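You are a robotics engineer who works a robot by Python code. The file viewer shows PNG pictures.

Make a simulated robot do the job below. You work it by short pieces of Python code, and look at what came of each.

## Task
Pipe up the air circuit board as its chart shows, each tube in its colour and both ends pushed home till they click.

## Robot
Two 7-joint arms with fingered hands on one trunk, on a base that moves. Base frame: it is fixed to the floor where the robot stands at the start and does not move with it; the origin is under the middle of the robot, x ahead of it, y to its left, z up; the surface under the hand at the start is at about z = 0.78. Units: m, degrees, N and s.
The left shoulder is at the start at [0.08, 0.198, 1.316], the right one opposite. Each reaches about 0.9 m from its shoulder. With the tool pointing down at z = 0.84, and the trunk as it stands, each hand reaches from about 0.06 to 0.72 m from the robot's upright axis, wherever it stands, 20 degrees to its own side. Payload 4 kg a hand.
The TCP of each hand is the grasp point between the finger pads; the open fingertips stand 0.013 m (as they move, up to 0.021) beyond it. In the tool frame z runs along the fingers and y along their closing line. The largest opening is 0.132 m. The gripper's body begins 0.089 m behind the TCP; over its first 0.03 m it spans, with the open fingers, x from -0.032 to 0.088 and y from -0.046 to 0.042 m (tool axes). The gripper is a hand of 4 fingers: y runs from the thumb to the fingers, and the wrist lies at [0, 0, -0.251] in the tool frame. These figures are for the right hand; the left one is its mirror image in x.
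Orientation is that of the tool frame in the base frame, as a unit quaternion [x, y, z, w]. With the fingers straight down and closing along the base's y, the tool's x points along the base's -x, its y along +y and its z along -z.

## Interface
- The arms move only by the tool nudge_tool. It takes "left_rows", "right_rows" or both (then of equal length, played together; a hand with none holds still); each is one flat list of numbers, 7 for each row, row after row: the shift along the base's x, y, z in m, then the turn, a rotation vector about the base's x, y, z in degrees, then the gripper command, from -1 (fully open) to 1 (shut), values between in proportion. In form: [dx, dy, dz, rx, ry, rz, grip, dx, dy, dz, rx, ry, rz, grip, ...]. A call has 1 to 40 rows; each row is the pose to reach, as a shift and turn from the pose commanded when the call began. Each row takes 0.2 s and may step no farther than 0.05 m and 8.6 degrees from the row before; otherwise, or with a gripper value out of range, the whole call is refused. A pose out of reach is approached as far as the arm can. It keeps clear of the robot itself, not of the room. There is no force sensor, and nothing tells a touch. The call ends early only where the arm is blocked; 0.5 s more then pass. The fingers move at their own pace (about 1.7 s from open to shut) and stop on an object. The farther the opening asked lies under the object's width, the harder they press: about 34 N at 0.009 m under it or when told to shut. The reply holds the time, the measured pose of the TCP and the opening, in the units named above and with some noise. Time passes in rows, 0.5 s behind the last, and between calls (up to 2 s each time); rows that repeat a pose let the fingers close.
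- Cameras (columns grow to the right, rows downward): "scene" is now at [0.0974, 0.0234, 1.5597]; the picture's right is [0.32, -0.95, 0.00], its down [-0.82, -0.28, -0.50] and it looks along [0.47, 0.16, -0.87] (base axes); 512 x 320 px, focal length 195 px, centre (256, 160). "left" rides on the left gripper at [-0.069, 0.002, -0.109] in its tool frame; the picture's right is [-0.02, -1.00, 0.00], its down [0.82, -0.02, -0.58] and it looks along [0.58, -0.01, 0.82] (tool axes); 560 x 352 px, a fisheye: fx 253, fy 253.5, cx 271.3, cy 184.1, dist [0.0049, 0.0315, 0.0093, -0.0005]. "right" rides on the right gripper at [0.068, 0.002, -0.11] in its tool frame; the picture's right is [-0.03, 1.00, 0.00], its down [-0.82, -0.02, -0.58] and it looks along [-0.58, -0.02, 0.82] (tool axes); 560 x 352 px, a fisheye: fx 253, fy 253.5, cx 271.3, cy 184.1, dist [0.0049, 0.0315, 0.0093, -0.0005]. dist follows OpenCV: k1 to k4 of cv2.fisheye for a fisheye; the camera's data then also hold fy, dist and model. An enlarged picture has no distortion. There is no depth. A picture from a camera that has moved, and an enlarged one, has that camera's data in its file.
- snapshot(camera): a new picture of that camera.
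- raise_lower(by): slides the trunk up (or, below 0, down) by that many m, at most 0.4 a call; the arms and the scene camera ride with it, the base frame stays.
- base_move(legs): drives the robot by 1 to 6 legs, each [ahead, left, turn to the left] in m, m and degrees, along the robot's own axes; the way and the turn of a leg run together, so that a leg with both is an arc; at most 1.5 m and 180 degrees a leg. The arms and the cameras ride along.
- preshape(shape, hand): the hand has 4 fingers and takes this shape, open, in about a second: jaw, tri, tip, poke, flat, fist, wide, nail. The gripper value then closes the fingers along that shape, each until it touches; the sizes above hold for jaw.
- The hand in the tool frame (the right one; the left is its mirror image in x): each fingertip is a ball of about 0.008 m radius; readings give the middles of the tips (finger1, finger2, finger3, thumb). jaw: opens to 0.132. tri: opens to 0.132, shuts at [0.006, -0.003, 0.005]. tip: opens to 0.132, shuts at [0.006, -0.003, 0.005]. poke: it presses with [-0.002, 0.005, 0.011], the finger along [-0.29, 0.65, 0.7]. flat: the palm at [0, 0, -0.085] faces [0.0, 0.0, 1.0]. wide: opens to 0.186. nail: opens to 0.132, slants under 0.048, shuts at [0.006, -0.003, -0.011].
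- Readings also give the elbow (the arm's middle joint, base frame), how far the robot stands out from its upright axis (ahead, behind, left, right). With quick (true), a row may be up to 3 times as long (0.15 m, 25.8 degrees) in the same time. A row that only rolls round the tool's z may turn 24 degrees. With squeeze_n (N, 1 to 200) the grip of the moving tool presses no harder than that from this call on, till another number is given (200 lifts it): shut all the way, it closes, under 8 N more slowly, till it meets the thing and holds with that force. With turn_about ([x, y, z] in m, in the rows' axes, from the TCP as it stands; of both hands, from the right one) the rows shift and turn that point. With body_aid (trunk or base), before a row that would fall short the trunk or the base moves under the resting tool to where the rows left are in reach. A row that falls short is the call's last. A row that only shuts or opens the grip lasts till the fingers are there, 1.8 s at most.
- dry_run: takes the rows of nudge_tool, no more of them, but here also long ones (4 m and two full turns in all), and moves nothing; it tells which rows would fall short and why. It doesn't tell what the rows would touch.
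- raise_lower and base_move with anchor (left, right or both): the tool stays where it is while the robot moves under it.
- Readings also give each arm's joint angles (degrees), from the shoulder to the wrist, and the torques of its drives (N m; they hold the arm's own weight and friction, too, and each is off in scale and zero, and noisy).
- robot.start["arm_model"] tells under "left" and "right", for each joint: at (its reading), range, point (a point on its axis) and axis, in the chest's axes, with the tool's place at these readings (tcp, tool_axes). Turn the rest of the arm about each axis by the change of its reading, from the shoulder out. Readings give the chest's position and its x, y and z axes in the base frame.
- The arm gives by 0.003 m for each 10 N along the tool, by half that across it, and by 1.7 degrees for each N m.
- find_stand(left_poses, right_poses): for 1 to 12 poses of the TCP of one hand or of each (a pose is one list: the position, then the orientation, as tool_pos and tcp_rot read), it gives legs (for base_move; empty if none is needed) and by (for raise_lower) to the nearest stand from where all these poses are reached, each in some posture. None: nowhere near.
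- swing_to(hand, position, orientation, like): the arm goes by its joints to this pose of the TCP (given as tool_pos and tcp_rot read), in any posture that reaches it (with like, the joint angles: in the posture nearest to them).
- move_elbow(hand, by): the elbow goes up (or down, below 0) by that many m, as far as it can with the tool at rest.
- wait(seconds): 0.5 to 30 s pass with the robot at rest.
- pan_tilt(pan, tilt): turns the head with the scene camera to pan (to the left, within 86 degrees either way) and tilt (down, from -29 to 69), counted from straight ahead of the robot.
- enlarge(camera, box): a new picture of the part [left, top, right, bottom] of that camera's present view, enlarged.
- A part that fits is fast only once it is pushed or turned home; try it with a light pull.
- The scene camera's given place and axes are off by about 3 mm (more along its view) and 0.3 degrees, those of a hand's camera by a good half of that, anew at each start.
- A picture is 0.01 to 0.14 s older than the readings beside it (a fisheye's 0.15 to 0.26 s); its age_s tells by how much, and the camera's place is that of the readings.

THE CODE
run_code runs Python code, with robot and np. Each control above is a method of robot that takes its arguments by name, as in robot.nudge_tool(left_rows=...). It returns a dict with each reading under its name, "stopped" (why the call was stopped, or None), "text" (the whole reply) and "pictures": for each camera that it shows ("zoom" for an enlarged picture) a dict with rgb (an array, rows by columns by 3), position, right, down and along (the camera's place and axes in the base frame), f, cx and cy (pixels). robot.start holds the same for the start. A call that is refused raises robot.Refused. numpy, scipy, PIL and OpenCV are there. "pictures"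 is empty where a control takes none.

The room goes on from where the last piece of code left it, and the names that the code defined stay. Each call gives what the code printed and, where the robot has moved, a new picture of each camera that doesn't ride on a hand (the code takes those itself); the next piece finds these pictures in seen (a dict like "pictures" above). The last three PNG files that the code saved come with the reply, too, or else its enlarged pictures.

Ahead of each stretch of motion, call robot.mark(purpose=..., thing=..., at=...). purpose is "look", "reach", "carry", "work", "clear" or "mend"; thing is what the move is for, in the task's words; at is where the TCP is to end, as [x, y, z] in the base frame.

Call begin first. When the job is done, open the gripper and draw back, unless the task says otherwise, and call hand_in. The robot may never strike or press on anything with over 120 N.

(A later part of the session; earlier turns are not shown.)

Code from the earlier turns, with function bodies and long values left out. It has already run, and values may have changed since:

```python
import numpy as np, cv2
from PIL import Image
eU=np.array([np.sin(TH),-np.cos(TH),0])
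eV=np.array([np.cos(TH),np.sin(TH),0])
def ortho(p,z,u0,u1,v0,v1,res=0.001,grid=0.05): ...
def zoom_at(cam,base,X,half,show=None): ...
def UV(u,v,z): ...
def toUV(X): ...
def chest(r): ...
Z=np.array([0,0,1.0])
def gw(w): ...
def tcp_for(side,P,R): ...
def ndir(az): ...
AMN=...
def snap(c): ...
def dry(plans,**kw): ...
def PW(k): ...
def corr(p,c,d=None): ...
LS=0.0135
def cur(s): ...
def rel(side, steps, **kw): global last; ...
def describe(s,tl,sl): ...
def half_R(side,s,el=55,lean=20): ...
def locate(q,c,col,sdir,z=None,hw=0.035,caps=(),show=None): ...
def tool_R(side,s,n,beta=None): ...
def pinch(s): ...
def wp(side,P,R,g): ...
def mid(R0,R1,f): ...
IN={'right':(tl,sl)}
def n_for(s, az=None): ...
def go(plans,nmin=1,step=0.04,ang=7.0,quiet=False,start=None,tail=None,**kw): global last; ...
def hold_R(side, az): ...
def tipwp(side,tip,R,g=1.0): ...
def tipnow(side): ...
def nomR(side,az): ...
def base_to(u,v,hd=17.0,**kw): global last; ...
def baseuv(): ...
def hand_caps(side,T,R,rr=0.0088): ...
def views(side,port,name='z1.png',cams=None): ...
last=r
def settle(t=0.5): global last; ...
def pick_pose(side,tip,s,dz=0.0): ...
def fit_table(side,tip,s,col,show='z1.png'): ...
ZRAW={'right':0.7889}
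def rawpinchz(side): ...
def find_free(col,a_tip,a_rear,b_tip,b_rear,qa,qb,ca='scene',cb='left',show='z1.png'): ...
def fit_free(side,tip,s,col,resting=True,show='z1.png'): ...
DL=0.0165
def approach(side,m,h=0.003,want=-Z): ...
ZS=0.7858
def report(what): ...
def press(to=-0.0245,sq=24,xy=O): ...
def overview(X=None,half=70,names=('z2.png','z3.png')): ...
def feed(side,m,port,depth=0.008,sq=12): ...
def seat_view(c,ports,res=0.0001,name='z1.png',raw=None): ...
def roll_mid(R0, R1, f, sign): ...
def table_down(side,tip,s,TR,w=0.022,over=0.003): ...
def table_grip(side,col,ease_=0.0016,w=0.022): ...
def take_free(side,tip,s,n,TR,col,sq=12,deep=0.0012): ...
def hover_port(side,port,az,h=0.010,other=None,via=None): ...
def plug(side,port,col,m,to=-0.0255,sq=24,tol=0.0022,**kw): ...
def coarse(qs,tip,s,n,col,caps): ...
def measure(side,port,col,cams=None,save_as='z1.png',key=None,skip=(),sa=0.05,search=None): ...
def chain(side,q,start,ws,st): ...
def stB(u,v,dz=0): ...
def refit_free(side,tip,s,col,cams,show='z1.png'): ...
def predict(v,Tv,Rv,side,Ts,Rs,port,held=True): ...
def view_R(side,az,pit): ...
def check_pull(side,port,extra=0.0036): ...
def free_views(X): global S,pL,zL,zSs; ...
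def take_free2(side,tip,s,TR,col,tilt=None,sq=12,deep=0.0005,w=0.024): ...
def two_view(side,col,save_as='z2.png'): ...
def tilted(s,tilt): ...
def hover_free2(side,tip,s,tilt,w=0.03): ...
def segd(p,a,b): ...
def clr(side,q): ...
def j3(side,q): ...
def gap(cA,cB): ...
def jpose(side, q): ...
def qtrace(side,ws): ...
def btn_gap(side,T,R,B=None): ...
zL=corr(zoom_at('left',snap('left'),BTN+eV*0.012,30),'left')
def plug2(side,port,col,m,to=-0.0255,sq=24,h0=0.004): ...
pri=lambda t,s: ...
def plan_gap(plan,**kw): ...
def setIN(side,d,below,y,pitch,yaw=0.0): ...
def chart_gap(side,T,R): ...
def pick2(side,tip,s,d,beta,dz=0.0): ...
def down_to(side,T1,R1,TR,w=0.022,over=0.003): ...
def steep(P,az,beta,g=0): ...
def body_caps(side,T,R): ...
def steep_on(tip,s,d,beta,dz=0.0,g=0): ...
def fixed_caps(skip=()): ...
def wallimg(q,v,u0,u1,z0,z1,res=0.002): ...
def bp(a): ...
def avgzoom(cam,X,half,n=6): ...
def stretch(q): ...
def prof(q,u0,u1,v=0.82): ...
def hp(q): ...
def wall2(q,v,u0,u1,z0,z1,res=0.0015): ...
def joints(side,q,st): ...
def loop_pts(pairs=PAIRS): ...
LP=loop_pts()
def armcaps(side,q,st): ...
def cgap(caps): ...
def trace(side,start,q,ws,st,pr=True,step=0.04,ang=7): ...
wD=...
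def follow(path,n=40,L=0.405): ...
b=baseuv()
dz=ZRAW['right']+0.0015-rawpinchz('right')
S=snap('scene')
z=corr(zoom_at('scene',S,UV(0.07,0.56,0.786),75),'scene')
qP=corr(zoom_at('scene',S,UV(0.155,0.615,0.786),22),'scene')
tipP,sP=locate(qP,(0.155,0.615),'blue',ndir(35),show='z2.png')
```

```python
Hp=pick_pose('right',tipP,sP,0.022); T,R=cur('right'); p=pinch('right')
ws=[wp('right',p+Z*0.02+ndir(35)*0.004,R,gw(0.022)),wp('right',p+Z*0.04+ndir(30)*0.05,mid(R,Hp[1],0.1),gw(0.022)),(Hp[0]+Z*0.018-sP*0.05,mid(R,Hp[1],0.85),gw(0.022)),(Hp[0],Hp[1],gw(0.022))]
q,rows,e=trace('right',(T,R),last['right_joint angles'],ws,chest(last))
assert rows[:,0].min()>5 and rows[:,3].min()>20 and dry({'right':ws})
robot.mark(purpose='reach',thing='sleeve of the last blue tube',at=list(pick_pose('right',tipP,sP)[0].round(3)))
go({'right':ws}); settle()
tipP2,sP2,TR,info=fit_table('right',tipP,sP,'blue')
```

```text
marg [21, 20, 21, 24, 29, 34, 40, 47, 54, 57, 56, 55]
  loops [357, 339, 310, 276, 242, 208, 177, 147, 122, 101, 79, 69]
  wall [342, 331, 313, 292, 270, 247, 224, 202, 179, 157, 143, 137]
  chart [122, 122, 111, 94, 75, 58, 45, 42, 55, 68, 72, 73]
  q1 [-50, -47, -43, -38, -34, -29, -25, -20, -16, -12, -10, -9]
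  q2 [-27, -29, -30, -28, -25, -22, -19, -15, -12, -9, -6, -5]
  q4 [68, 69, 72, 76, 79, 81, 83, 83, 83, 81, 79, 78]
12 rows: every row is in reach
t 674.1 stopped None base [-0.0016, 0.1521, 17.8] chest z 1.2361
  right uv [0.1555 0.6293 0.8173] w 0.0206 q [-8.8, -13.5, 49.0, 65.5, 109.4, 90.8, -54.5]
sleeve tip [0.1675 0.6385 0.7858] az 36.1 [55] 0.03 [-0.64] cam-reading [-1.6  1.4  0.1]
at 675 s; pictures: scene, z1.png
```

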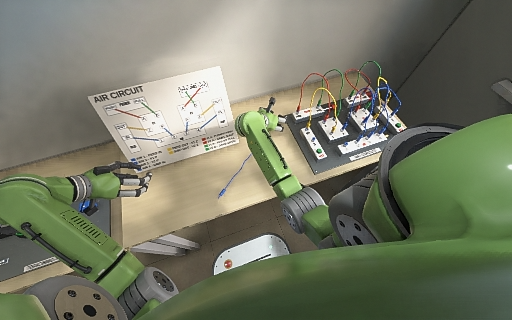

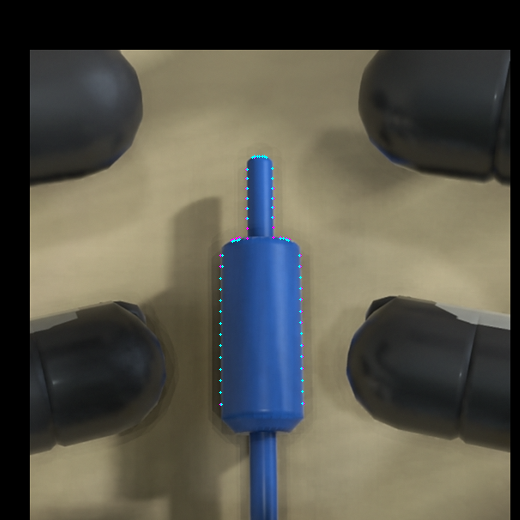

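```python
dz,F=table_down('right',tipP2,sP2,TR,w=0.022,over=0.0025); print(dz)
if dz<0.0014: table_grip('right','blue')
print(describe('right',*IN['right']))
```

```text
down: pinch raw z 0.7885 err [-1.2  0.5  2.1] force [-0.9 -1.9 -3.3] tips [0.0181, 0.0189, -0.02, -0.0189] None
-0.00040307237858183687
shut: pinch raw z 0.7888 tips [0.0053, 0.0115, -0.0121, -0.0068]
tips [0.0053, 0.0102, -0.0121, -0.0069]
right d=20.3 below=5.6 y=-0.1 pitch=1.0 yaw=-0.2 [25] 0.24 [-0.07]
d=20.3 below=5.6 y=-0.1 pitch=1.0 yaw=-0.2
at 679 s; pictures: scene, z1.png
```

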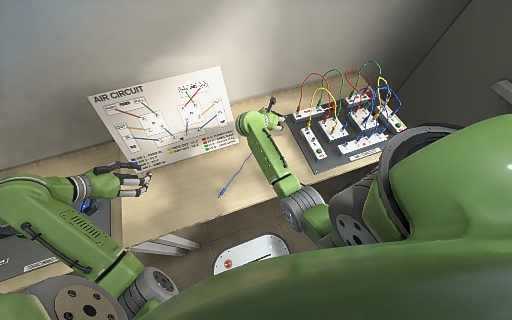

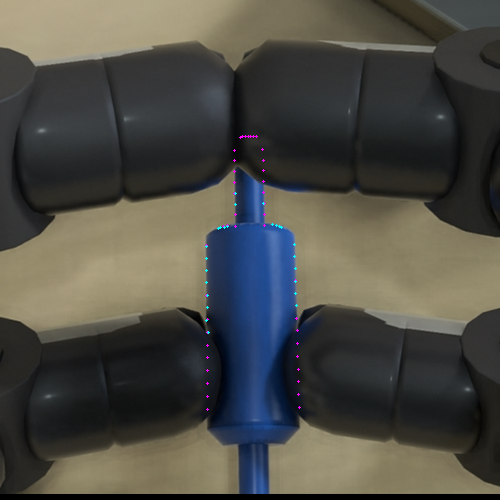

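```python
setIN('right',19.0,3.3,0.0,1.0,0.0)
b=baseuv(); print(b); top=UV(b[0]+0.19,b[1]+0.47,1.035); P0=pinch('right'); a0=toUV(P0); a1=toUV(top)
Pm=UV(*(a0+(a1-a0)*np.array([0.7,0.6,0.38])))
ws=[wp('right',Pm,half_R('right',ndir(25),el=45,lean=12),1.0),wp('right',top,nomR('right',-84),1.0)]
q,rows,e=trace('right',cur('right'),last['right_joint angles'],ws,chest(last)); print(q.round()); dry({'right':ws})
```

```text
[-0.14474772  0.04674472]
  marg [49, 49, 48, 45, 36, 27, 23, 21, 21, 20, 20, 19, 19, 19, 19, 19, 20, 21, 21, 22, 23, 24, 24, 25]
  loops [78, 87, 93, 98, 103, 104, 99, 93, 89, 87, 88, 91, 97, 105, 116, 127, 134, 135, 138, 142, 148, 154, 159, 162]
  wall [142, 149, 158, 166, 175, 183, 190, 195, 200, 206, 211, 215, 219, 224, 230, 236, 243, 248, 254, 261, 267, 274, 279, 281]
  chart [75, 81, 88, 85, 84, 86, 91, 98, 103, 108, 114, 120, 127, 134, 141, 147, 153, 159, 165, 170, 176, 182, 186, 188]
  q1 [-8, -7, -6, -4, -3, 0, 1, 2, 3, 4, 5, 5, 6, 6, 6, 7, 7, 6, 6, 5, 4, 2, 1, 1]
  q2 [-11, -11, -11, -10, -10, -11, -13, -15, -16, -18, -19, -20, -21, -22, -23, -24, -25, -26, -26, -27, -28, -28, -29, -29]
  q4 [68, 73, 76, 79, 80, 79, 77, 76, 77, 79, 81, 83, 86, 89, 92, 96, 99, 102, 106, 109, 112, 114, 116, 116]
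[  1. -29.  61. 116. 132. 139.  32.]
24 rows: every row is in reach
at 679 s; pictures: scene
```

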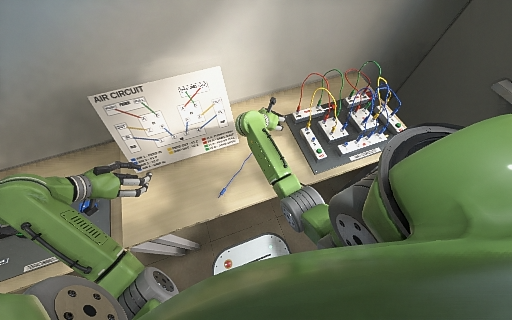

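```python
robot.mark(purpose='carry',thing='last blue tube',at=list(ws[-1][0].round(3)))
go({'right':ws}); settle(); print(last['right_fingertips'])
overview(UV(-0.08,0.47,0.92),75)
```

```text
t 683.9 stopped None base [-0.0016, 0.1521, 17.8] chest z 1.237
  right uv [0.0457 0.512  1.0175] w 0.0019 q [0.9, -23.1, 53.9, 121.2, 126.1, 147.0, 27.2]
[[0.0178, 0.0053, -0.0116], [-0.0187, 0.0102, -0.011], [-0.0182, -0.0121, -0.0109], [0.0178, -0.0069, -0.013]]
at 685 s; pictures: scene, z2.png, z3.png
```

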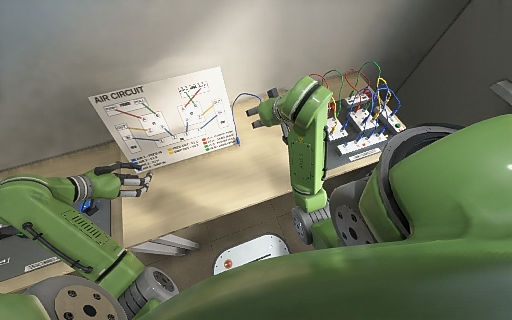

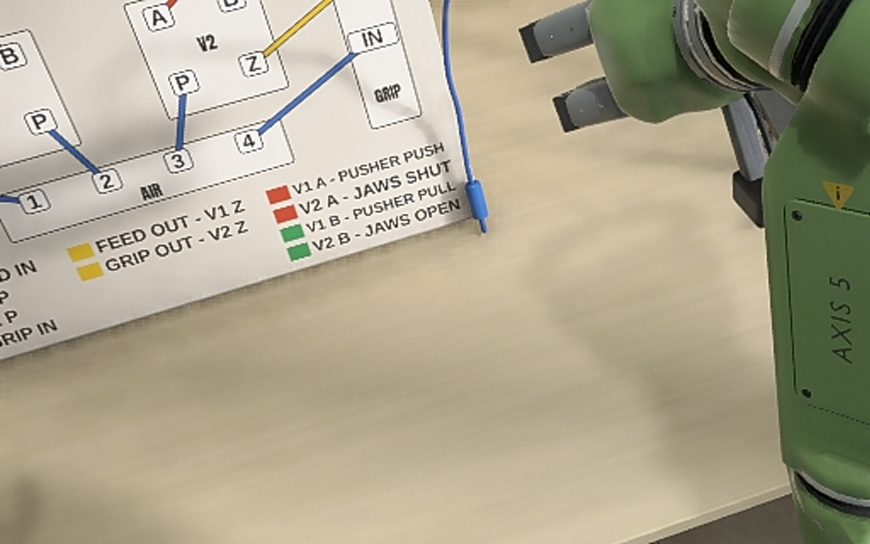

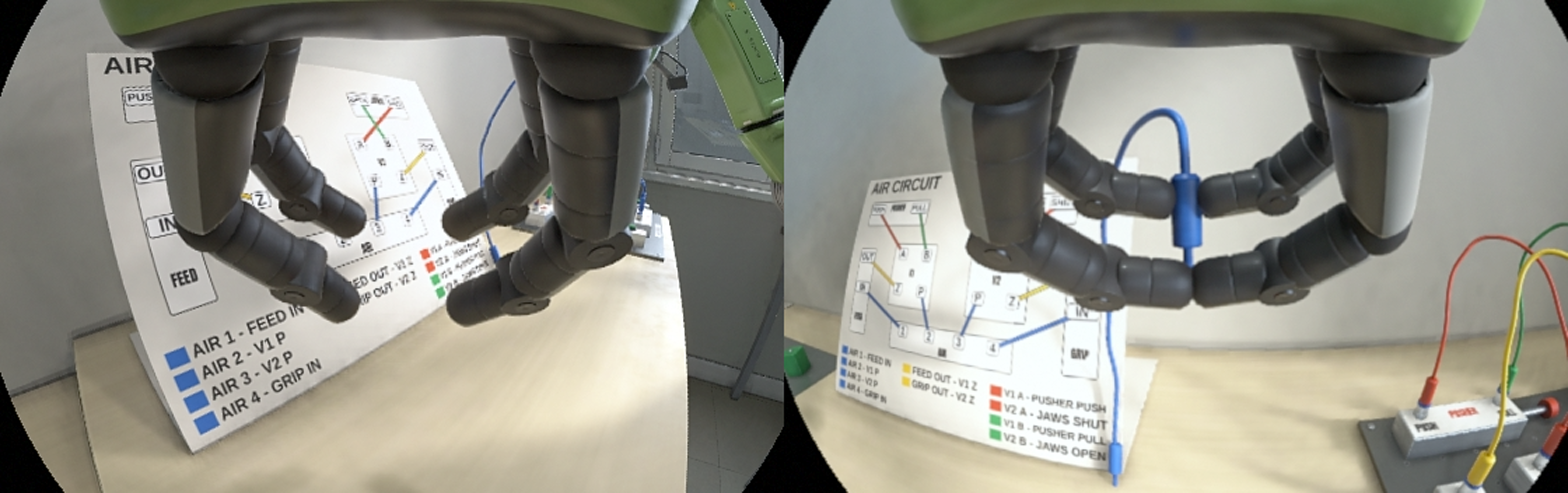

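```python
X=UV(-0.03,0.555,0.80); S=snap('scene'); pR=snap('right'); zSs=zoom_at('scene',S,X,30); zR=zoom_at('right',pR,X,45)
Image.fromarray(zSs['rgb']).save('z1.png'); Image.fromarray(zR['rgb']).save('z2.png'); print(zSs['rgb'].shape,zR['rgb'].shape)
```

```text
(320, 512, 3) (560, 560, 3)
at 685 s; pictures: z1.png, z2.png
```

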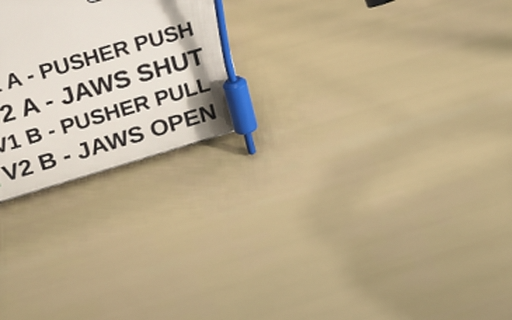

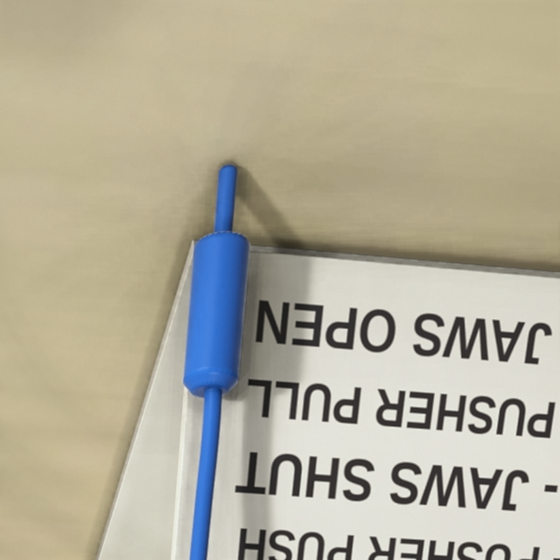

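```python
tipL,sL=find_free('blue',(251,152),(236,82),(228,168),(211,385),zSs,zR,'scene','right')
print(toUV(pinch('right')))
```

```text
free end [-0.0291  0.574   0.7782] [-0.01  -0.515 -0.857] [55, 55] 0.18 tri res [0.0004 0.0004]
[0.04477632 0.51757039 1.03660827]
at 685 s; pictures: z1.png
```

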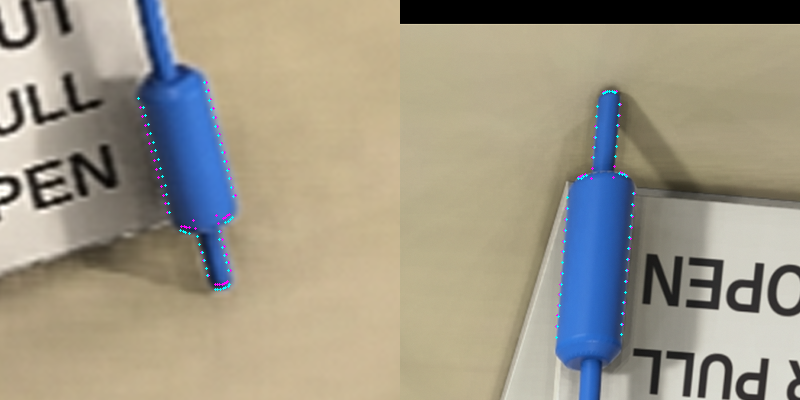

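```python
b=baseuv(); print(AMN['left']['rg'])
for (du,dv),tp,az in (((0.14,-0.06),(0.02,0.548),152),((0.14,-0.06),(0.0,0.56),160),((0.15,-0.08),(0.035,0.53),148),((0.14,-0.06),(-0.029,0.574),175)):
    st,d=stB(b[0]+du,b[1]+dv); s=tilted(ndir(az),43); tp=UV(tp[0],tp[1],0.781)
    T,R=cur('left'); n=n_for(s); R1=tool_R('left',s,n); P=tp-s*(LS+DL); back=-R1.apply([0,0,1])*0.012+n*0.022
    ws=[wp('left',P+back+n*0.05,mid(R,R1,0.8),0),wp('left',P+back,R1,0),wp('left',P,R1,0)]
    q,rows,e=trace('left',(T+d,R),last['left_joint angles'],ws,st); print(q.round())
    Tr,Rr=cur('right'); cr=body_caps('right',Tr+d,Rr); C=np.array([c for c,r in cr]); r=np.array([r for c,r in cr])
    print('right hand - loops',(np.linalg.norm(C[:,None]-LP[None],axis=2)-r[:,None]).min().round(3),'hands',gap(cr,body_caps('left',*e)).round(3))
```

```text
[[-107.  107.]
 [ -66.  124.]
 [ -26.   95.]
 [   2.  147.]
 [-164.  164.]
 [-164.  164.]
 [-172.  172.]]
  marg [18, 17, 18, 19, 20, 21, 22, 23, 25, 26, 27, 29, 32, 33]
  loops [445, 423, 396, 369, 343, 317, 290, 257, 225, 196, 174, 154, 140, 134]
  wall [328, 315, 299, 283, 267, 252, 237, 220, 204, 195, 200, 209, 215, 217]
  chart [171, 158, 142, 125, 108, 91, 74, 57, 41, 37, 48, 61, 69, 72]
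  q1 [28, 22, 15, 8, 2, -3, -8, -13, -17, -21, -24, -28, -29, -30]
  q2 [-33, -30, -26, -22, -17, -12, -6, 1, 9, 16, 19, 21, 22, 22]
  q4 [86, 86, 83, 78, 73, 67, 61, 55, 50, 47, 46, 46, 47, 47]
[ -30.   22.   34.   47.   43. -131. -131.]
right hand - loops 0.071 hands 0.044
  marg [18, 18, 18, 19, 20, 21, 23, 24, 26, 28, 30, 33, 34]
  loops [445, 422, 394, 368, 341, 316, 285, 252, 222, 195, 171, 157, 151]
  wall [327, 312, 293, 274, 255, 237, 220, 202, 187, 187, 193, 198, 200]
  chart [170, 155, 136, 117, 97, 78, 58, 39, 23, 22, 34, 43, 46]
  q1 [28, 21, 14, 7, 1, -4, -9, -14, -18, -22, -25, -27, -27]
  q2 [-33, -29, -25, -20, -15, -8, -1, 7, 15, 20, 23, 24, 25]
  q4 [86, 85, 81, 76, 70, 63, 57, 51, 46, 45, 44, 45, 45]
[ -27.   25.   32.   45.   42. -130. -126.]
right hand - loops 0.071 hands 0.07
  marg [18, 17, 18, 19, 20, 21, 22, 23, 25, 27, 28, 29, 32, 33]
  loops [440, 417, 389, 362, 334, 307, 277, 245, 211, 182, 161, 141, 127, 122]
  wall [348, 335, 319, 302, 286, 271, 255, 238, 222, 213, 218, 228, 236, 239]
  chart [188, 175, 158, 141, 124, 106, 89, 72, 58, 59, 71, 84, 91, 94]
  q1 [28, 22, 15, 8, 2, -4, -9, -13, -18, -21, -25, -28, -30, -30]
  q2 [-33, -30, -26, -22, -17, -12, -5, 2, 10, 17, 20, 21, 22, 23]
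  q4 [86, 85, 83, 78, 73, 67, 61, 55, 50, 47, 46, 47, 48, 48]
[ -30.   23.   33.   48.   43. -131. -134.]
right hand - loops 0.079 hands 0.041
  marg [18, 18, 19, 20, 21, 23, 25, 28, 30, 34, 36]
  loops [443, 418, 388, 359, 330, 302, 267, 235, 204, 186, 180]
  wall [325, 306, 281, 255, 231, 207, 185, 175, 175, 176, 177]
  chart [168, 148, 123, 98, 74, 49, 26, 9, -3, 3, 9]
  q1 [27, 20, 12, 4, -2, -8, -13, -17, -21, -23, -24]
  q2 [-33, -28, -22, -16, -8, 1, 12, 20, 26, 29, 30]
  q4 [86, 83, 78, 71, 63, 55, 48, 43, 42, 42, 42]
[ -24.   30.   28.   42.   41. -128. -116.]
right hand - loops 0.071 hands 0.109
at 685 s; pictures: none, as the robot has not moved
```

```python
robot.mark(purpose='carry',thing='last blue tube, toward the board',at=list((cur('right')[0]+eU*0.155-eV*0.07).round(3)))
b=baseuv(); base_to(b[0]+0.155,b[1]-0.07); settle(); print(baseuv())
free_views(UV(0.03,0.53,0.80))
```

```text
t 687.4 stopped None base [-0.0176, -0.0217, 17.8] chest z 1.2372
  left uv [-0.2131  0.4167  0.9259] w 0.0309 q [30.8, -38.3, 76.6, 83.1, 97.3, -143.3, -98.4]
  right uv [0.1998 0.4383 1.0184] w 0.0019 q [0.9, -23.1, 54.1, 121.2, 126.1, 147.1, 27.0]
[ 0.01489923 -0.02354428]
(320, 512, 3) (560, 560, 3)
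at 688 s; pictures: scene, z1.png, z2.png
```

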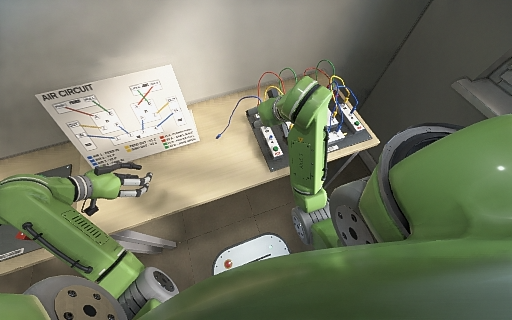

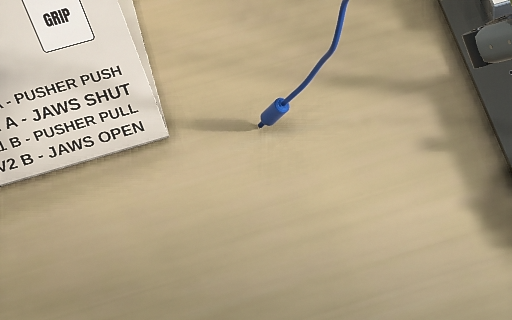

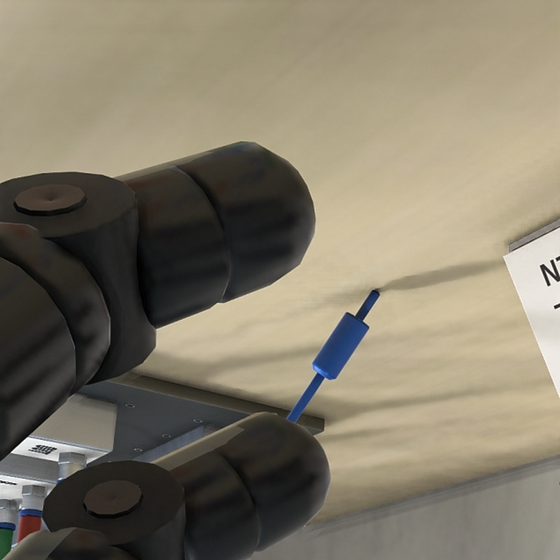

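```python
tipL,sL=find_free('blue',(259,126),(283,103),(376,292),(323,373),zSs,zL)
print('az',np.degrees(np.arctan2(sL@eV,sL@eU)))
for tilt in (43,):
    plan=hover_free2('left',tipL,sL,tilt)
    q,rows,e=trace('left',cur('left'),last['left_joint angles'],plan['left'],chest(last)); print(q.round())
    print('hands',gap(body_caps('right',*cur('right')),body_caps('left',*e)).round(3))
```

```text
free end [0.0399 0.5721 0.7803] [-0.538  0.271 -0.798] [49, 59] 0.13 tri res [0.0004 0.0004]
az 153.25344491361415
tilt of sleeve 37.1 tool dir [-0.08  0.04 -1.  ] n [-0.65  0.33  0.68]
  marg [18, 18, 19, 20, 21, 23, 24, 26, 28, 31, 32, 33, 33]
  loops [434, 410, 381, 352, 325, 298, 270, 237, 205, 178, 154, 139, 132]
  wall [337, 320, 300, 279, 259, 240, 221, 200, 181, 171, 176, 182, 184]
  chart [178, 161, 142, 121, 101, 80, 60, 40, 26, 39, 56, 64, 65]
  q1 [28, 21, 14, 7, 1, -4, -9, -13, -17, -21, -24, -26, -27]
  q2 [-33, -29, -24, -19, -13, -6, 2, 11, 20, 28, 32, 33, 34]
  q4 [86, 85, 81, 76, 70, 64, 57, 52, 47, 44, 43, 43, 43]
[ -27.   34.   26.   43.   43. -131. -132.]
hands 0.087
at 688 s; pictures: z1.png
```

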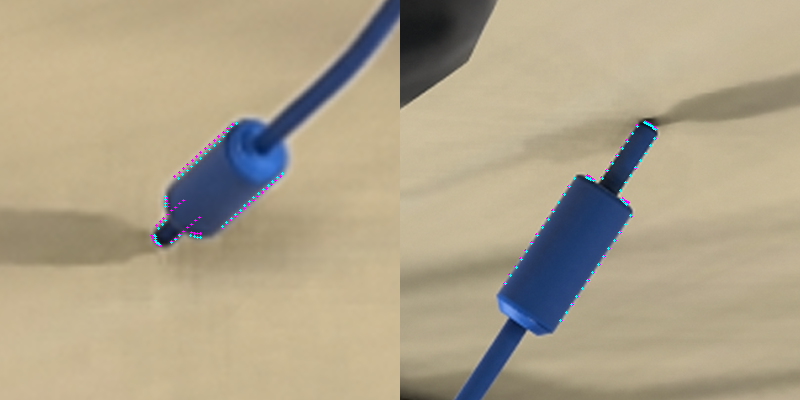

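```python
TILT=41
plan=hover_free2('left',tipL,sL,TILT); w0=plan['left'][0]; plan['left'][0]=(w0[0]-eV*0.018+eU*0.004,w0[1],w0[2])
q,rows,e=trace('left',cur('left'),last['left_joint angles'],plan['left'],chest(last))
assert rows[:,3].min()>20 and dry(plan)
robot.mark(purpose='reach',thing='free end of the last blue tube',at=list(plan['left'][-1][0].round(3)))
go(plan); settle()
tipL2,sL2,TR=fit_free('left',tipL,sL,'blue')
s2=tilted(sL2,TILT); R1=tool_R('left',s2,n_for(s2)); T1=tcp_for('left',tipL2-sL2*(LS+DL),R1)
print('lowest point at the grip',min(c[2]-r for c,r in hand_caps('left',T1,R1)),'chart',chart_gap('left',T1,R1))
```

```text
tilt of sleeve 37.1 tool dir [-0.05  0.02 -1.  ] n [-0.67  0.34  0.66]
  marg [18, 18, 19, 20, 21, 22, 23, 25, 27, 29, 31, 33, 33]
  loops [434, 410, 381, 353, 325, 298, 271, 237, 204, 177, 156, 143, 137]
  wall [337, 323, 304, 285, 267, 250, 233, 213, 195, 184, 182, 183, 183]
  chart [178, 163, 145, 126, 107, 88, 69, 51, 37, 45, 58, 61, 60]
  q1 [28, 22, 14, 8, 2, -4, -9, -13, -17, -21, -23, -25, -26]
  q2 [-33, -29, -25, -20, -15, -8, -1, 7, 16, 24, 29, 32, 34]
  q4 [86, 85, 82, 77, 71, 65, 59, 53, 48, 45, 44, 43, 43]
13 rows: every row is in reach
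t 691.9 stopped None base [-0.0176, -0.0216, 17.8] chest z 1.2373
  left uv [0.0587 0.5635 0.8352] w 0.0294 q [-26.3, 31.8, 29.3, 43.4, 44.7, -131.3, -132.5]
free end [0.0394 0.5736 0.7807] [-0.515  0.286 -0.808] moved [-0.6  1.5  0.4] [53] 0.15 [-0.75] cam-reading [-0.7  0.8 -0.4]
lowest point at the grip 0.7940609870963191 chart 0.05784784596563177
at 692 s; pictures: scene, z1.png
```

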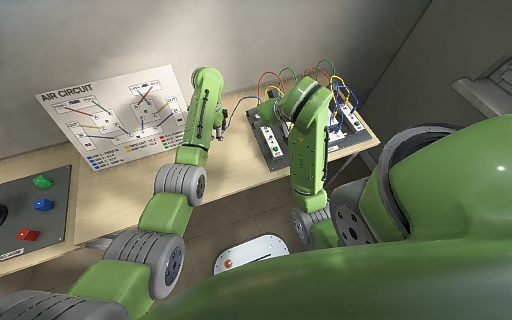

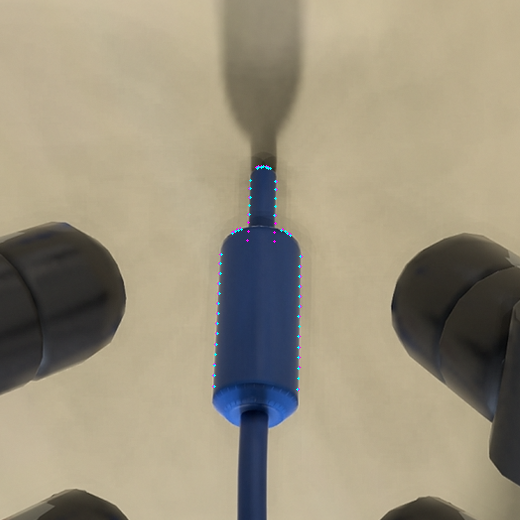

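```python
sa_=(sL+sL2); sa_/=np.linalg.norm(sa_)
take_free2('left',tipL2,sa_,TR,'blue',TILT,deep=0.0,w=0.022)
settle(); print(last['left_fingertips']); print(describe('left',*IN['left']))
```

```text
tips [0.0138, 0.0068, -0.007, -0.0124]
left d=21.2 below=6.8 y=0.9 pitch=-1.7 yaw=-3.2 [45] 0.38 [0.01]
[[-0.0172, 0.0114, 0.0052], [0.0179, 0.0045, 0.0036], [0.0175, -0.0051, 0.0036], [-0.0174, -0.0093, 0.0047]]
d=21.2 below=6.8 y=0.9 pitch=-1.7 yaw=-3.2
at 695 s; pictures: scene, z2.png
```

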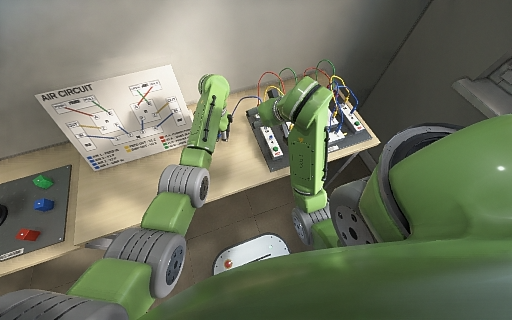

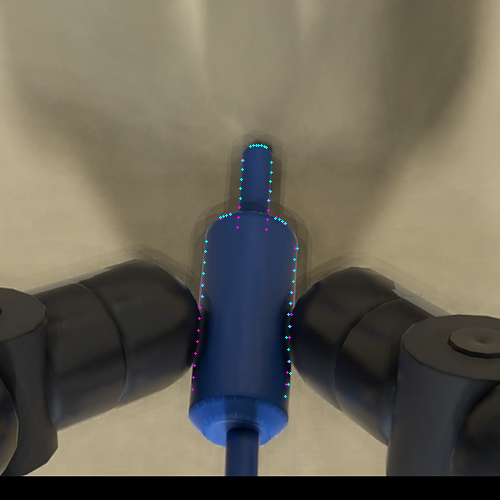

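```python
setIN('left',15.0,0.0,0.5,-3.5,-2.0)
try:
    tl,sl=two_view('left','blue')
except Exception as ex: print('ERR',ex)
XF=PW('FIN'); XA=PW('AIR1'); BT=UV(0.25,0.413,0.824)
for az in (192,197,202,207):
    Rl=hold_R('left',az); g=[gap(hand_caps('left',tipwp('left',XF+Z*h,Rl)[0],Rl),fixed_caps(('FIN',))) for h in (0.01,0,-0.017)]
    print('L',az,np.round(g,4),'btn %.3f'%btn_gap('left',tipwp('left',XF-Z*0.02,Rl)[0],Rl,BT))
for az in (-95,-102,-110,-118,-125):
    Rr=hold_R('right',az); g=[gap(hand_caps('right',tipwp('right',XA+Z*h,Rr)[0],Rr),fixed_caps(('AIR1',))) for h in (0.024,0,-0.016)]
    print('R',az,np.round(g,4),'btn %.3f'%btn_gap('right',tipwp('right',XA-Z*0.02,Rr)[0],Rr,BT))
AZL=200; Rl=hold_R('left',AZL); Tl4=tipwp('left',XF+Z*0.004,Rl)[0]; Tl10=tipwp('left',XF+Z*0.012,Rl)[0]
for (u,v,z,az,pit) in [(0.30,0.355,0.92,-100,4),(0.31,0.36,0.92,-95,4),(0.32,0.36,0.92,-90,4),(0.33,0.37,0.91,-90,4),(0.32,0.36,0.93,-100,4),(0.33,0.36,0.92,-100,4),(0.34,0.37,0.92,-100,4),(0.34,0.38,0.90,-100,0),(0.33,0.37,0.93,-85,4)]:
    Rv=view_R('right',az,pit); Tv=tipwp('right',UV(u,v,z),Rv)[0]
    print((u,v,z,az,pit),predict('right',Tv,Rv,'left',Tl4,Rl,'FIN'),'gap %.3f'%gap(body_caps('right',Tv,Rv),body_caps('left',Tl10,Rl)),'fixed %.3f'%gap(hand_caps('right',Tv,Rv),fixed_caps()))
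```

```text
left d=16.7 below=0.8 y=0.5 pitch=-4.5 yaw=-0.8 [34, 6] 0.33
L 192 [ 0.0173  0.0099 -0.0003] btn 0.024
L 197 [0.0168 0.0102 0.0018] btn 0.024
L 202 [0.0166 0.0104 0.0046] btn 0.025
L 207 [0.0162 0.011  0.0068] btn 0.025
R -95 [0.0087 0.0077 0.0039] btn 0.062
R -102 [0.0118 0.0116 0.0076] btn 0.057
R -110 [0.0159 0.0155 0.0117] btn 0.048
R -118 [0.0203 0.0195 0.0161] btn 0.040
R -125 [0.0243 0.0232 0.0201] btn 0.034
(0.3, 0.355, 0.92, -100, 4) ... ... ... xxx OOO px [334. 103.] dist 0.277 az -85 el 27 gap 0.055 fixed 0.105
(0.31, 0.36, 0.92, -95, 4) ... ... ... xxx OOO px [335. 103.] dist 0.276 az -79 el 27 gap 0.055 fixed 0.094
(0.32, 0.36, 0.92, -90, 4) ... ... ... xxO OOO px [335. 105.] dist 0.281 az -75 el 27 gap 0.059 fixed 0.086
(0.33, 0.37, 0.91, -90, 4) ... ... ... xxO OOO px [347. 109.] dist 0.271 az -72 el 26 gap 0.051 fixed 0.069
(0.32, 0.36, 0.93, -100, 4) ... ... ... xxx xxx px [352.  92.] dist 0.279 az -80 el 29 gap 0.057 fixed 0.096
(0.33, 0.36, 0.92, -100, 4) ... ... ... xxx xxx px [362.  99.] dist 0.276 az -77 el 27 gap 0.057 fixed 0.084
(0.34, 0.37, 0.92, -100, 4) ... ... ... xxx xx. px [373.  95.] dist 0.270 az -75 el 28 gap 0.053 fixed 0.074
(0.34, 0.38, 0.9, -100, 0) ... ... ... xxx OOO px [377. 114.] dist 0.254 az -74 el 27 gap 0.039 fixed 0.054
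(0.33, 0.37, 0.93, -85, 4) ... ... ... xxx xxO px [335.  96.] dist 0.283 az -69 el 29 gap 0.060 fixed 0.081
at 695 s; pictures: z2.png
```

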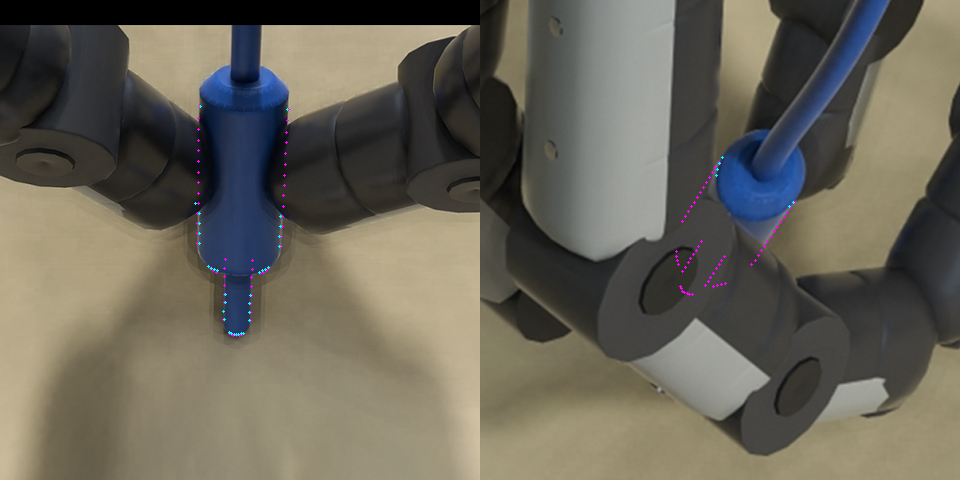

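```python
setIN('left',16.2,0.3,0.5,-4.0,-1.0)
AZL=202; UB,VB=0.125,-0.06; st,d=stB(UB,VB); Rl=hold_R('left',AZL); Rv=view_R('right',-100,4)
tl_=XF+ndir(AZL)*0.06; tl_[2]=0.885; tr_=UV(0.31,0.36,0.92)
T,R=cur('left'); t0=tipnow('left')
wl=[tipwp('left',t0+Z*0.03+(tl_-d-t0)*np.array([0.2,0.2,0]),mid(R,Rl,0.15)),tipwp('left',tl_-d,Rl)]
wr=[tipwp('right',tr_-d,Rv)]
plan={'left':wl,'right':wr}
ql,rows,el=trace('left',cur('left'),last['left_joint angles'],wl,chest(last)); print(ql.round())
qr,rows,er=trace('right',cur('right'),last['right_joint angles'],wr,chest(last)); print(qr.round())
print(plan_gap(plan)); dry(plan)
print('then'); q,rows,e=trace('left',(el[0]+d,el[1]),ql,[tipwp('left',XF+Z*0.01,Rl),tipwp('left',XF-Z*0.025,Rl)],st); print(q.round())
Rr=hold_R('right',-110); q,rows,e=trace('right',(er[0]+d,er[1]),qr,[tipwp('right',XA+Z*0.024,Rr),tipwp('right',XA-Z*0.025,Rr)],st); print(q.round())
```

```text
marg [36, 32, 30, 30, 30, 31, 32, 34, 36, 38, 38]
  loops [124, 125, 127, 133, 139, 139, 137, 136, 136, 135, 136]
  wall [194, 202, 210, 219, 228, 237, 245, 252, 261, 267, 270]
  chart [66, 81, 96, 102, 106, 112, 119, 128, 138, 145, 149]
  q1 [-27, -27, -26, -25, -24, -23, -22, -21, -21, -20, -20]
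  q2 [33, 29, 24, 19, 15, 11, 6, 3, -1, -3, -3]
  q4 [44, 46, 48, 50, 53, 56, 61, 66, 71, 76, 78]
[ -20.   -3.   51.   78.   70. -126.  -81.]
  marg [19, 14, 11]
  loops [85, 108, 128]
  wall [373, 390, 405]
  chart [311, 310, 309]
  q1 [-4, -9, -16]
  q2 [-30, -35, -40]
  q4 [128, 133, 136]
[-16. -40.  35. 136. 128. 107.  74.]
[0.156 0.135 0.118 0.106 0.097 0.089 0.078 0.066 0.057 0.052 0.051]
11 rows: every row is in reach
then
  marg [40, 45, 52, 56, 57]
  loops [49, 29, 8, 6, 6]
  wall [302, 294, 284, 284, 284]
  chart [241, 248, 254, 246, 242]
  q1 [-21, -24, -26, -26, -26]
  q2 [-1, 3, 7, 7, 7]
  q4 [78, 76, 74, 73, 73]
[ -26.    7.   34.   73.   56. -107.  -92.]
  marg [14, 19, 25, 28, 28, 27]
  loops [68, 50, 28, 18, 18, 18]
  wall [435, 421, 404, 395, 395, 395]
  chart [402, 397, 393, 386, 379, 377]
  q1 [-14, -11, -8, -7, -7, -7]
  q2 [-41, -40, -37, -35, -35, -35]
  q4 [133, 128, 122, 119, 118, 117]
[ -7. -35.  30. 117. 137.  89.  88.]
at 695 s; pictures: scene
```

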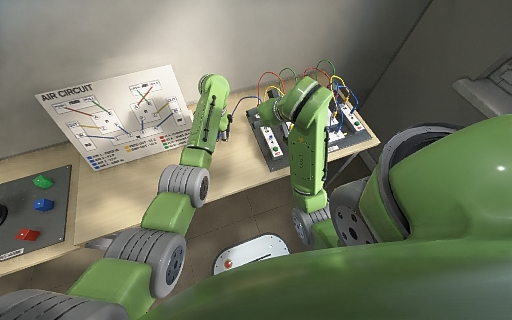

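```python
UB,VB=0.125,-0.068; st,d=stB(UB,VB)
T,R=cur('left'); t0=tipnow('left')
wl=[tipwp('left',t0+Z*0.03+(tl_-d-t0)*np.array([0.2,0.2,0]),mid(R,Rl,0.15)),tipwp('left',tl_-d,Rl)]
wr=[tipwp('right',tr_-d,Rv)]; plan={'left':wl,'right':wr}
assert dry(plan)
robot.mark(purpose='carry',thing='blue tube end to FEED IN',at=list(tipwp('left',XF+Z*0.012,Rl)[0].round(3)))
go(plan); base_to(UB,VB); print(baseuv(),toUV(tipnow('left')),toUV(tipnow('right')))
hover_port('left','FIN',AZL,h=0.012)
m=measure('left','FIN','blue',key='z',sa=0.05)
```

```text
11 rows: every row is in reach
t 697.9 stopped None base [-0.0176, -0.0216, 17.8] chest z 1.2369
  left uv [0.0956 0.4939 0.9283] w 0.0032 q [-20.1, -5.3, 57.9, 71.3, 67.3, -122.2, -85.0]
  right uv [0.1987 0.3939 0.9337] w 0.002 q [-15.3, -35.8, 31.1, 137.6, 127.3, 110.1, 71.8]
t 699.9 stopped None base [-0.0293, -0.1369, 17.6] chest z 1.2375
  left uv [0.2048 0.4507 0.9278] w 0.0038 q [-20.1, -5.2, 57.9, 71.1, 67.3, -122.2, -85.1]
  right uv [0.3094 0.3503 0.9325] w 0.002 q [-14.7, -35.8, 30.8, 137.8, 128.2, 109.7, 71.9]
[ 0.12052848 -0.07122489] [0.1957792  0.44385093 0.88382713] [0.31088804 0.35976753 0.91956253]
6 rows: every row is in reach
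right marks ['FIN', 'AIR1'] shift [-0.1 -0.6 -1. ] res [0.01, 0.1] 
left marks ['FIN', 'AIR1'] shift [ 0.2 -0.1 -0.8] res [0.01, 0.68] 
  left d=16.9 below=1.8 y=0.8 pitch=-4.3 yaw=-0.8 [31, 31] 0.28 [ 0.22 -0.71]
  tip-port mm (u,v,z) [ 0.65  0.8  11.16] tilt deg (u,v) [0.5 0.1]
at 702 s; pictures: scene, z1.png
```

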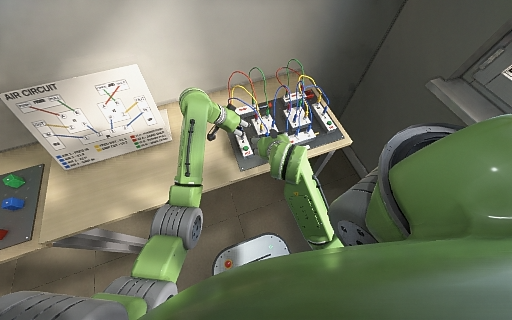

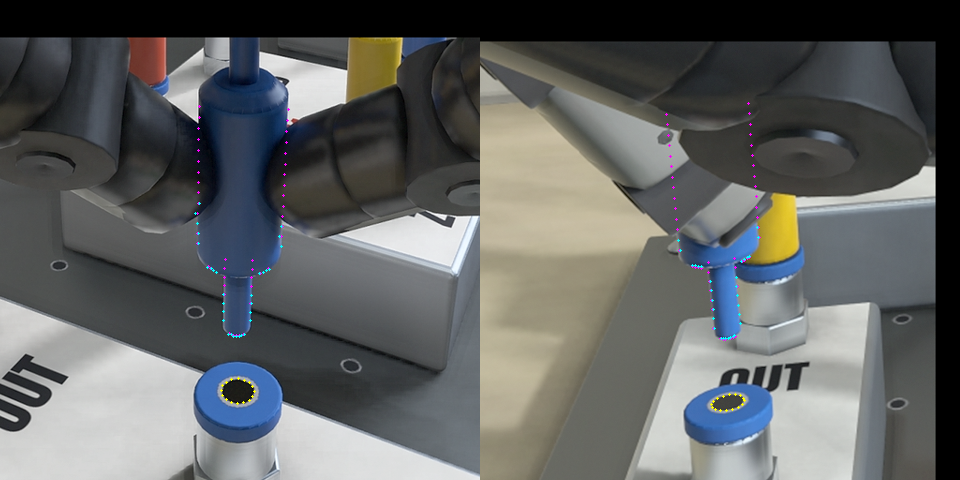

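```python
approach('left',m,h=0.004)
m=measure('left','FIN','blue',sa=0.01)
```

```text
right marks ['FIN', 'AIR1'] shift [-0.1 -0.6 -1. ] res [0.01, 0.1] 
left marks ['FIN', 'AIR1'] shift [-0.3  1.1 -0.3] res [0.0, 0.31] 
  left d=16.6 below=1.4 y=0.6 pitch=-4.3 yaw=-0.5 [28, 31] 0.34 [ 0.38 -0.74]
  tip-port mm (u,v,z) [-0.08  0.08  5.13] tilt deg (u,v) [ 0.1 -0.5]
at 704 s; pictures: scene, z1.png
```

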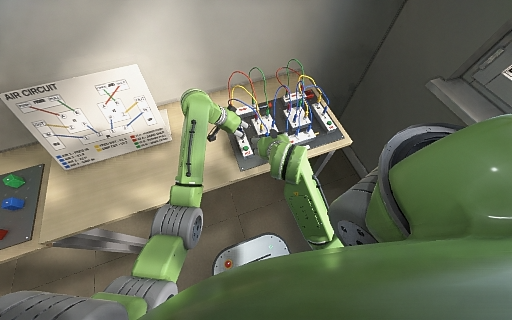

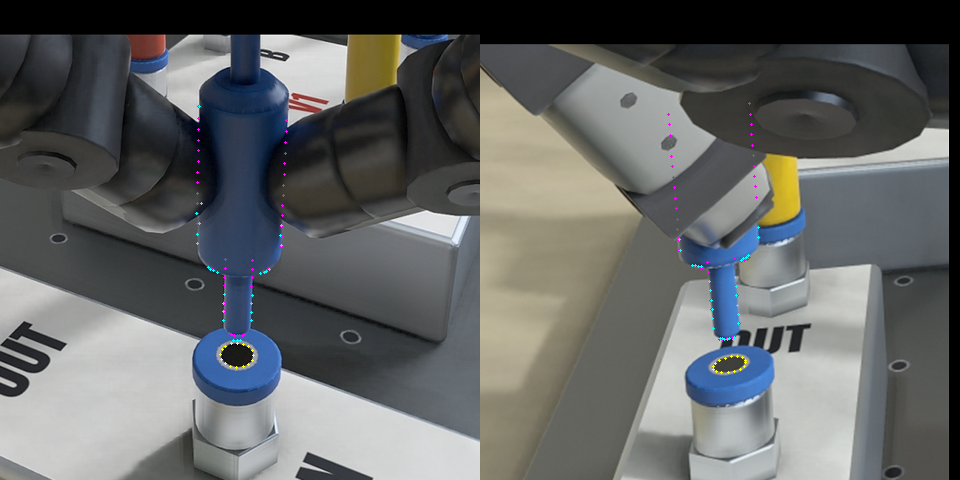

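```python
h,F=feed('left',m,'FIN')
if h<=-0.0028:
    press(-0.018,20,xy=-ndir(AZL)*0.0008)
    ft=last['left_fingertips']; wd=ft[0][1]-ft[3][1]; print('pinch',wd,ft)
    if wd>0.018:
        press(-0.0255,21); settle(); report('settled')
views('left','FIN','z2.png')
Image.fromarray(np.hstack(seat_view('left',['FIN'],name=None)+seat_view('right',['FIN'],name=None))).save('z1.png')
```

```text
fed tip -5.8 mm (commanded -8.0) drift [-0.3  0.5] force [ 0.1  1.  -5.3] tips [0.0121, 0.0045, -0.0051, -0.0101] None
pressed tip -10.0 mm (commanded -18.0) drift [-0.7  1.4] force [ -2.   -0.5 -10.2] tips [0.0111, 0.0045, -0.0051, -0.0092] None
pinch 0.0203 [[-0.0177, 0.0111, 0.0053], [0.0179, 0.0045, 0.0036], [0.0175, -0.0051, 0.0036], [-0.0182, -0.0092, 0.0039]]
pressed tip -15.3 mm (commanded -25.5) drift [ 1.4 -0.3] force [ -0.6  -0.8 -12.8] tips [0.0111, 0.0045, -0.0051, -0.008] None
settled tip -15.4 mm (commanded -25.5) drift [ 1.4 -0.3] force [  0.1   0.  -13.2] tips [0.0111, 0.0045, -0.0051, -0.008] None
at 708 s; pictures: scene, z2.png, z1.png
```

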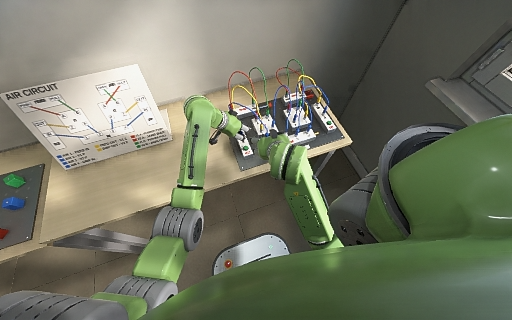

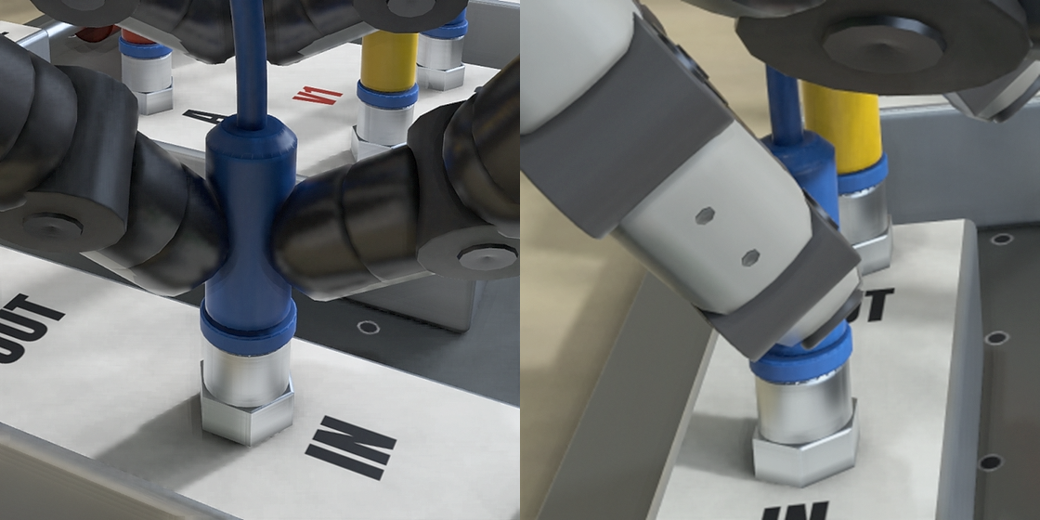

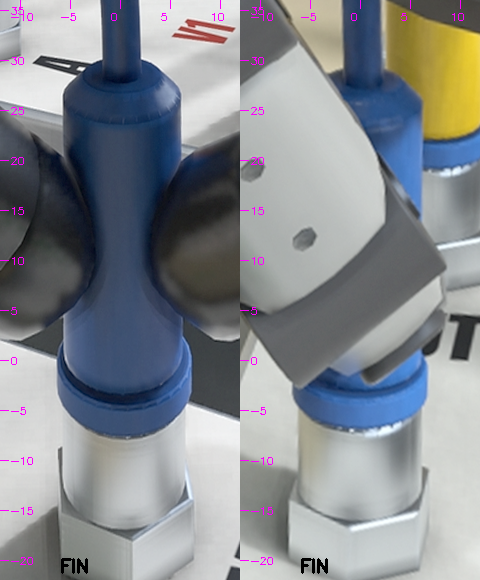

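```python
ims=[]
for c in ('left','right'):
    p=snap(c); zs=[zoom_at(c,p,PW('FIN')+Z*0.001,22 if c=='left' else 16) for i in range(3)]; im=np.mean([z['rgb'] for z in zs],0)
    ims.append(np.clip((im/255.)**0.6*255,0,255).astype(np.uint8)[::-1,::-1])
Image.fromarray(np.hstack([cv2.resize(i,(560,560)) for i in ims])).save('z1.png')
```

```text
at 708 s; pictures: z1.png
```

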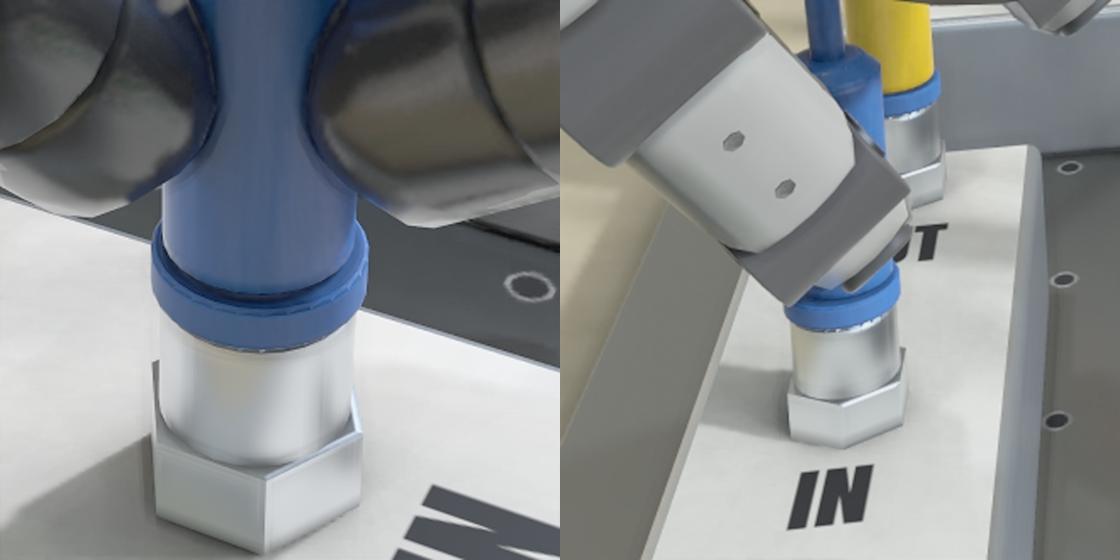

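```python
ok=check_pull('left','FIN',0.0038); print(ok)
```

```text
pulled tip -13.3 mm (commanded -11.6) drift [0.8 0.9] force [2.  2.1 2.3] tips [0.0123, 0.0045, -0.0051, -0.0093] None
held tip -13.3 mm (commanded -11.6) drift [0.8 1. ] force [3.3 2.5 2.8] tips [0.0114, 0.0045, -0.0051, -0.0095] None
True
at 710 s; pictures: scene, z3.png
```

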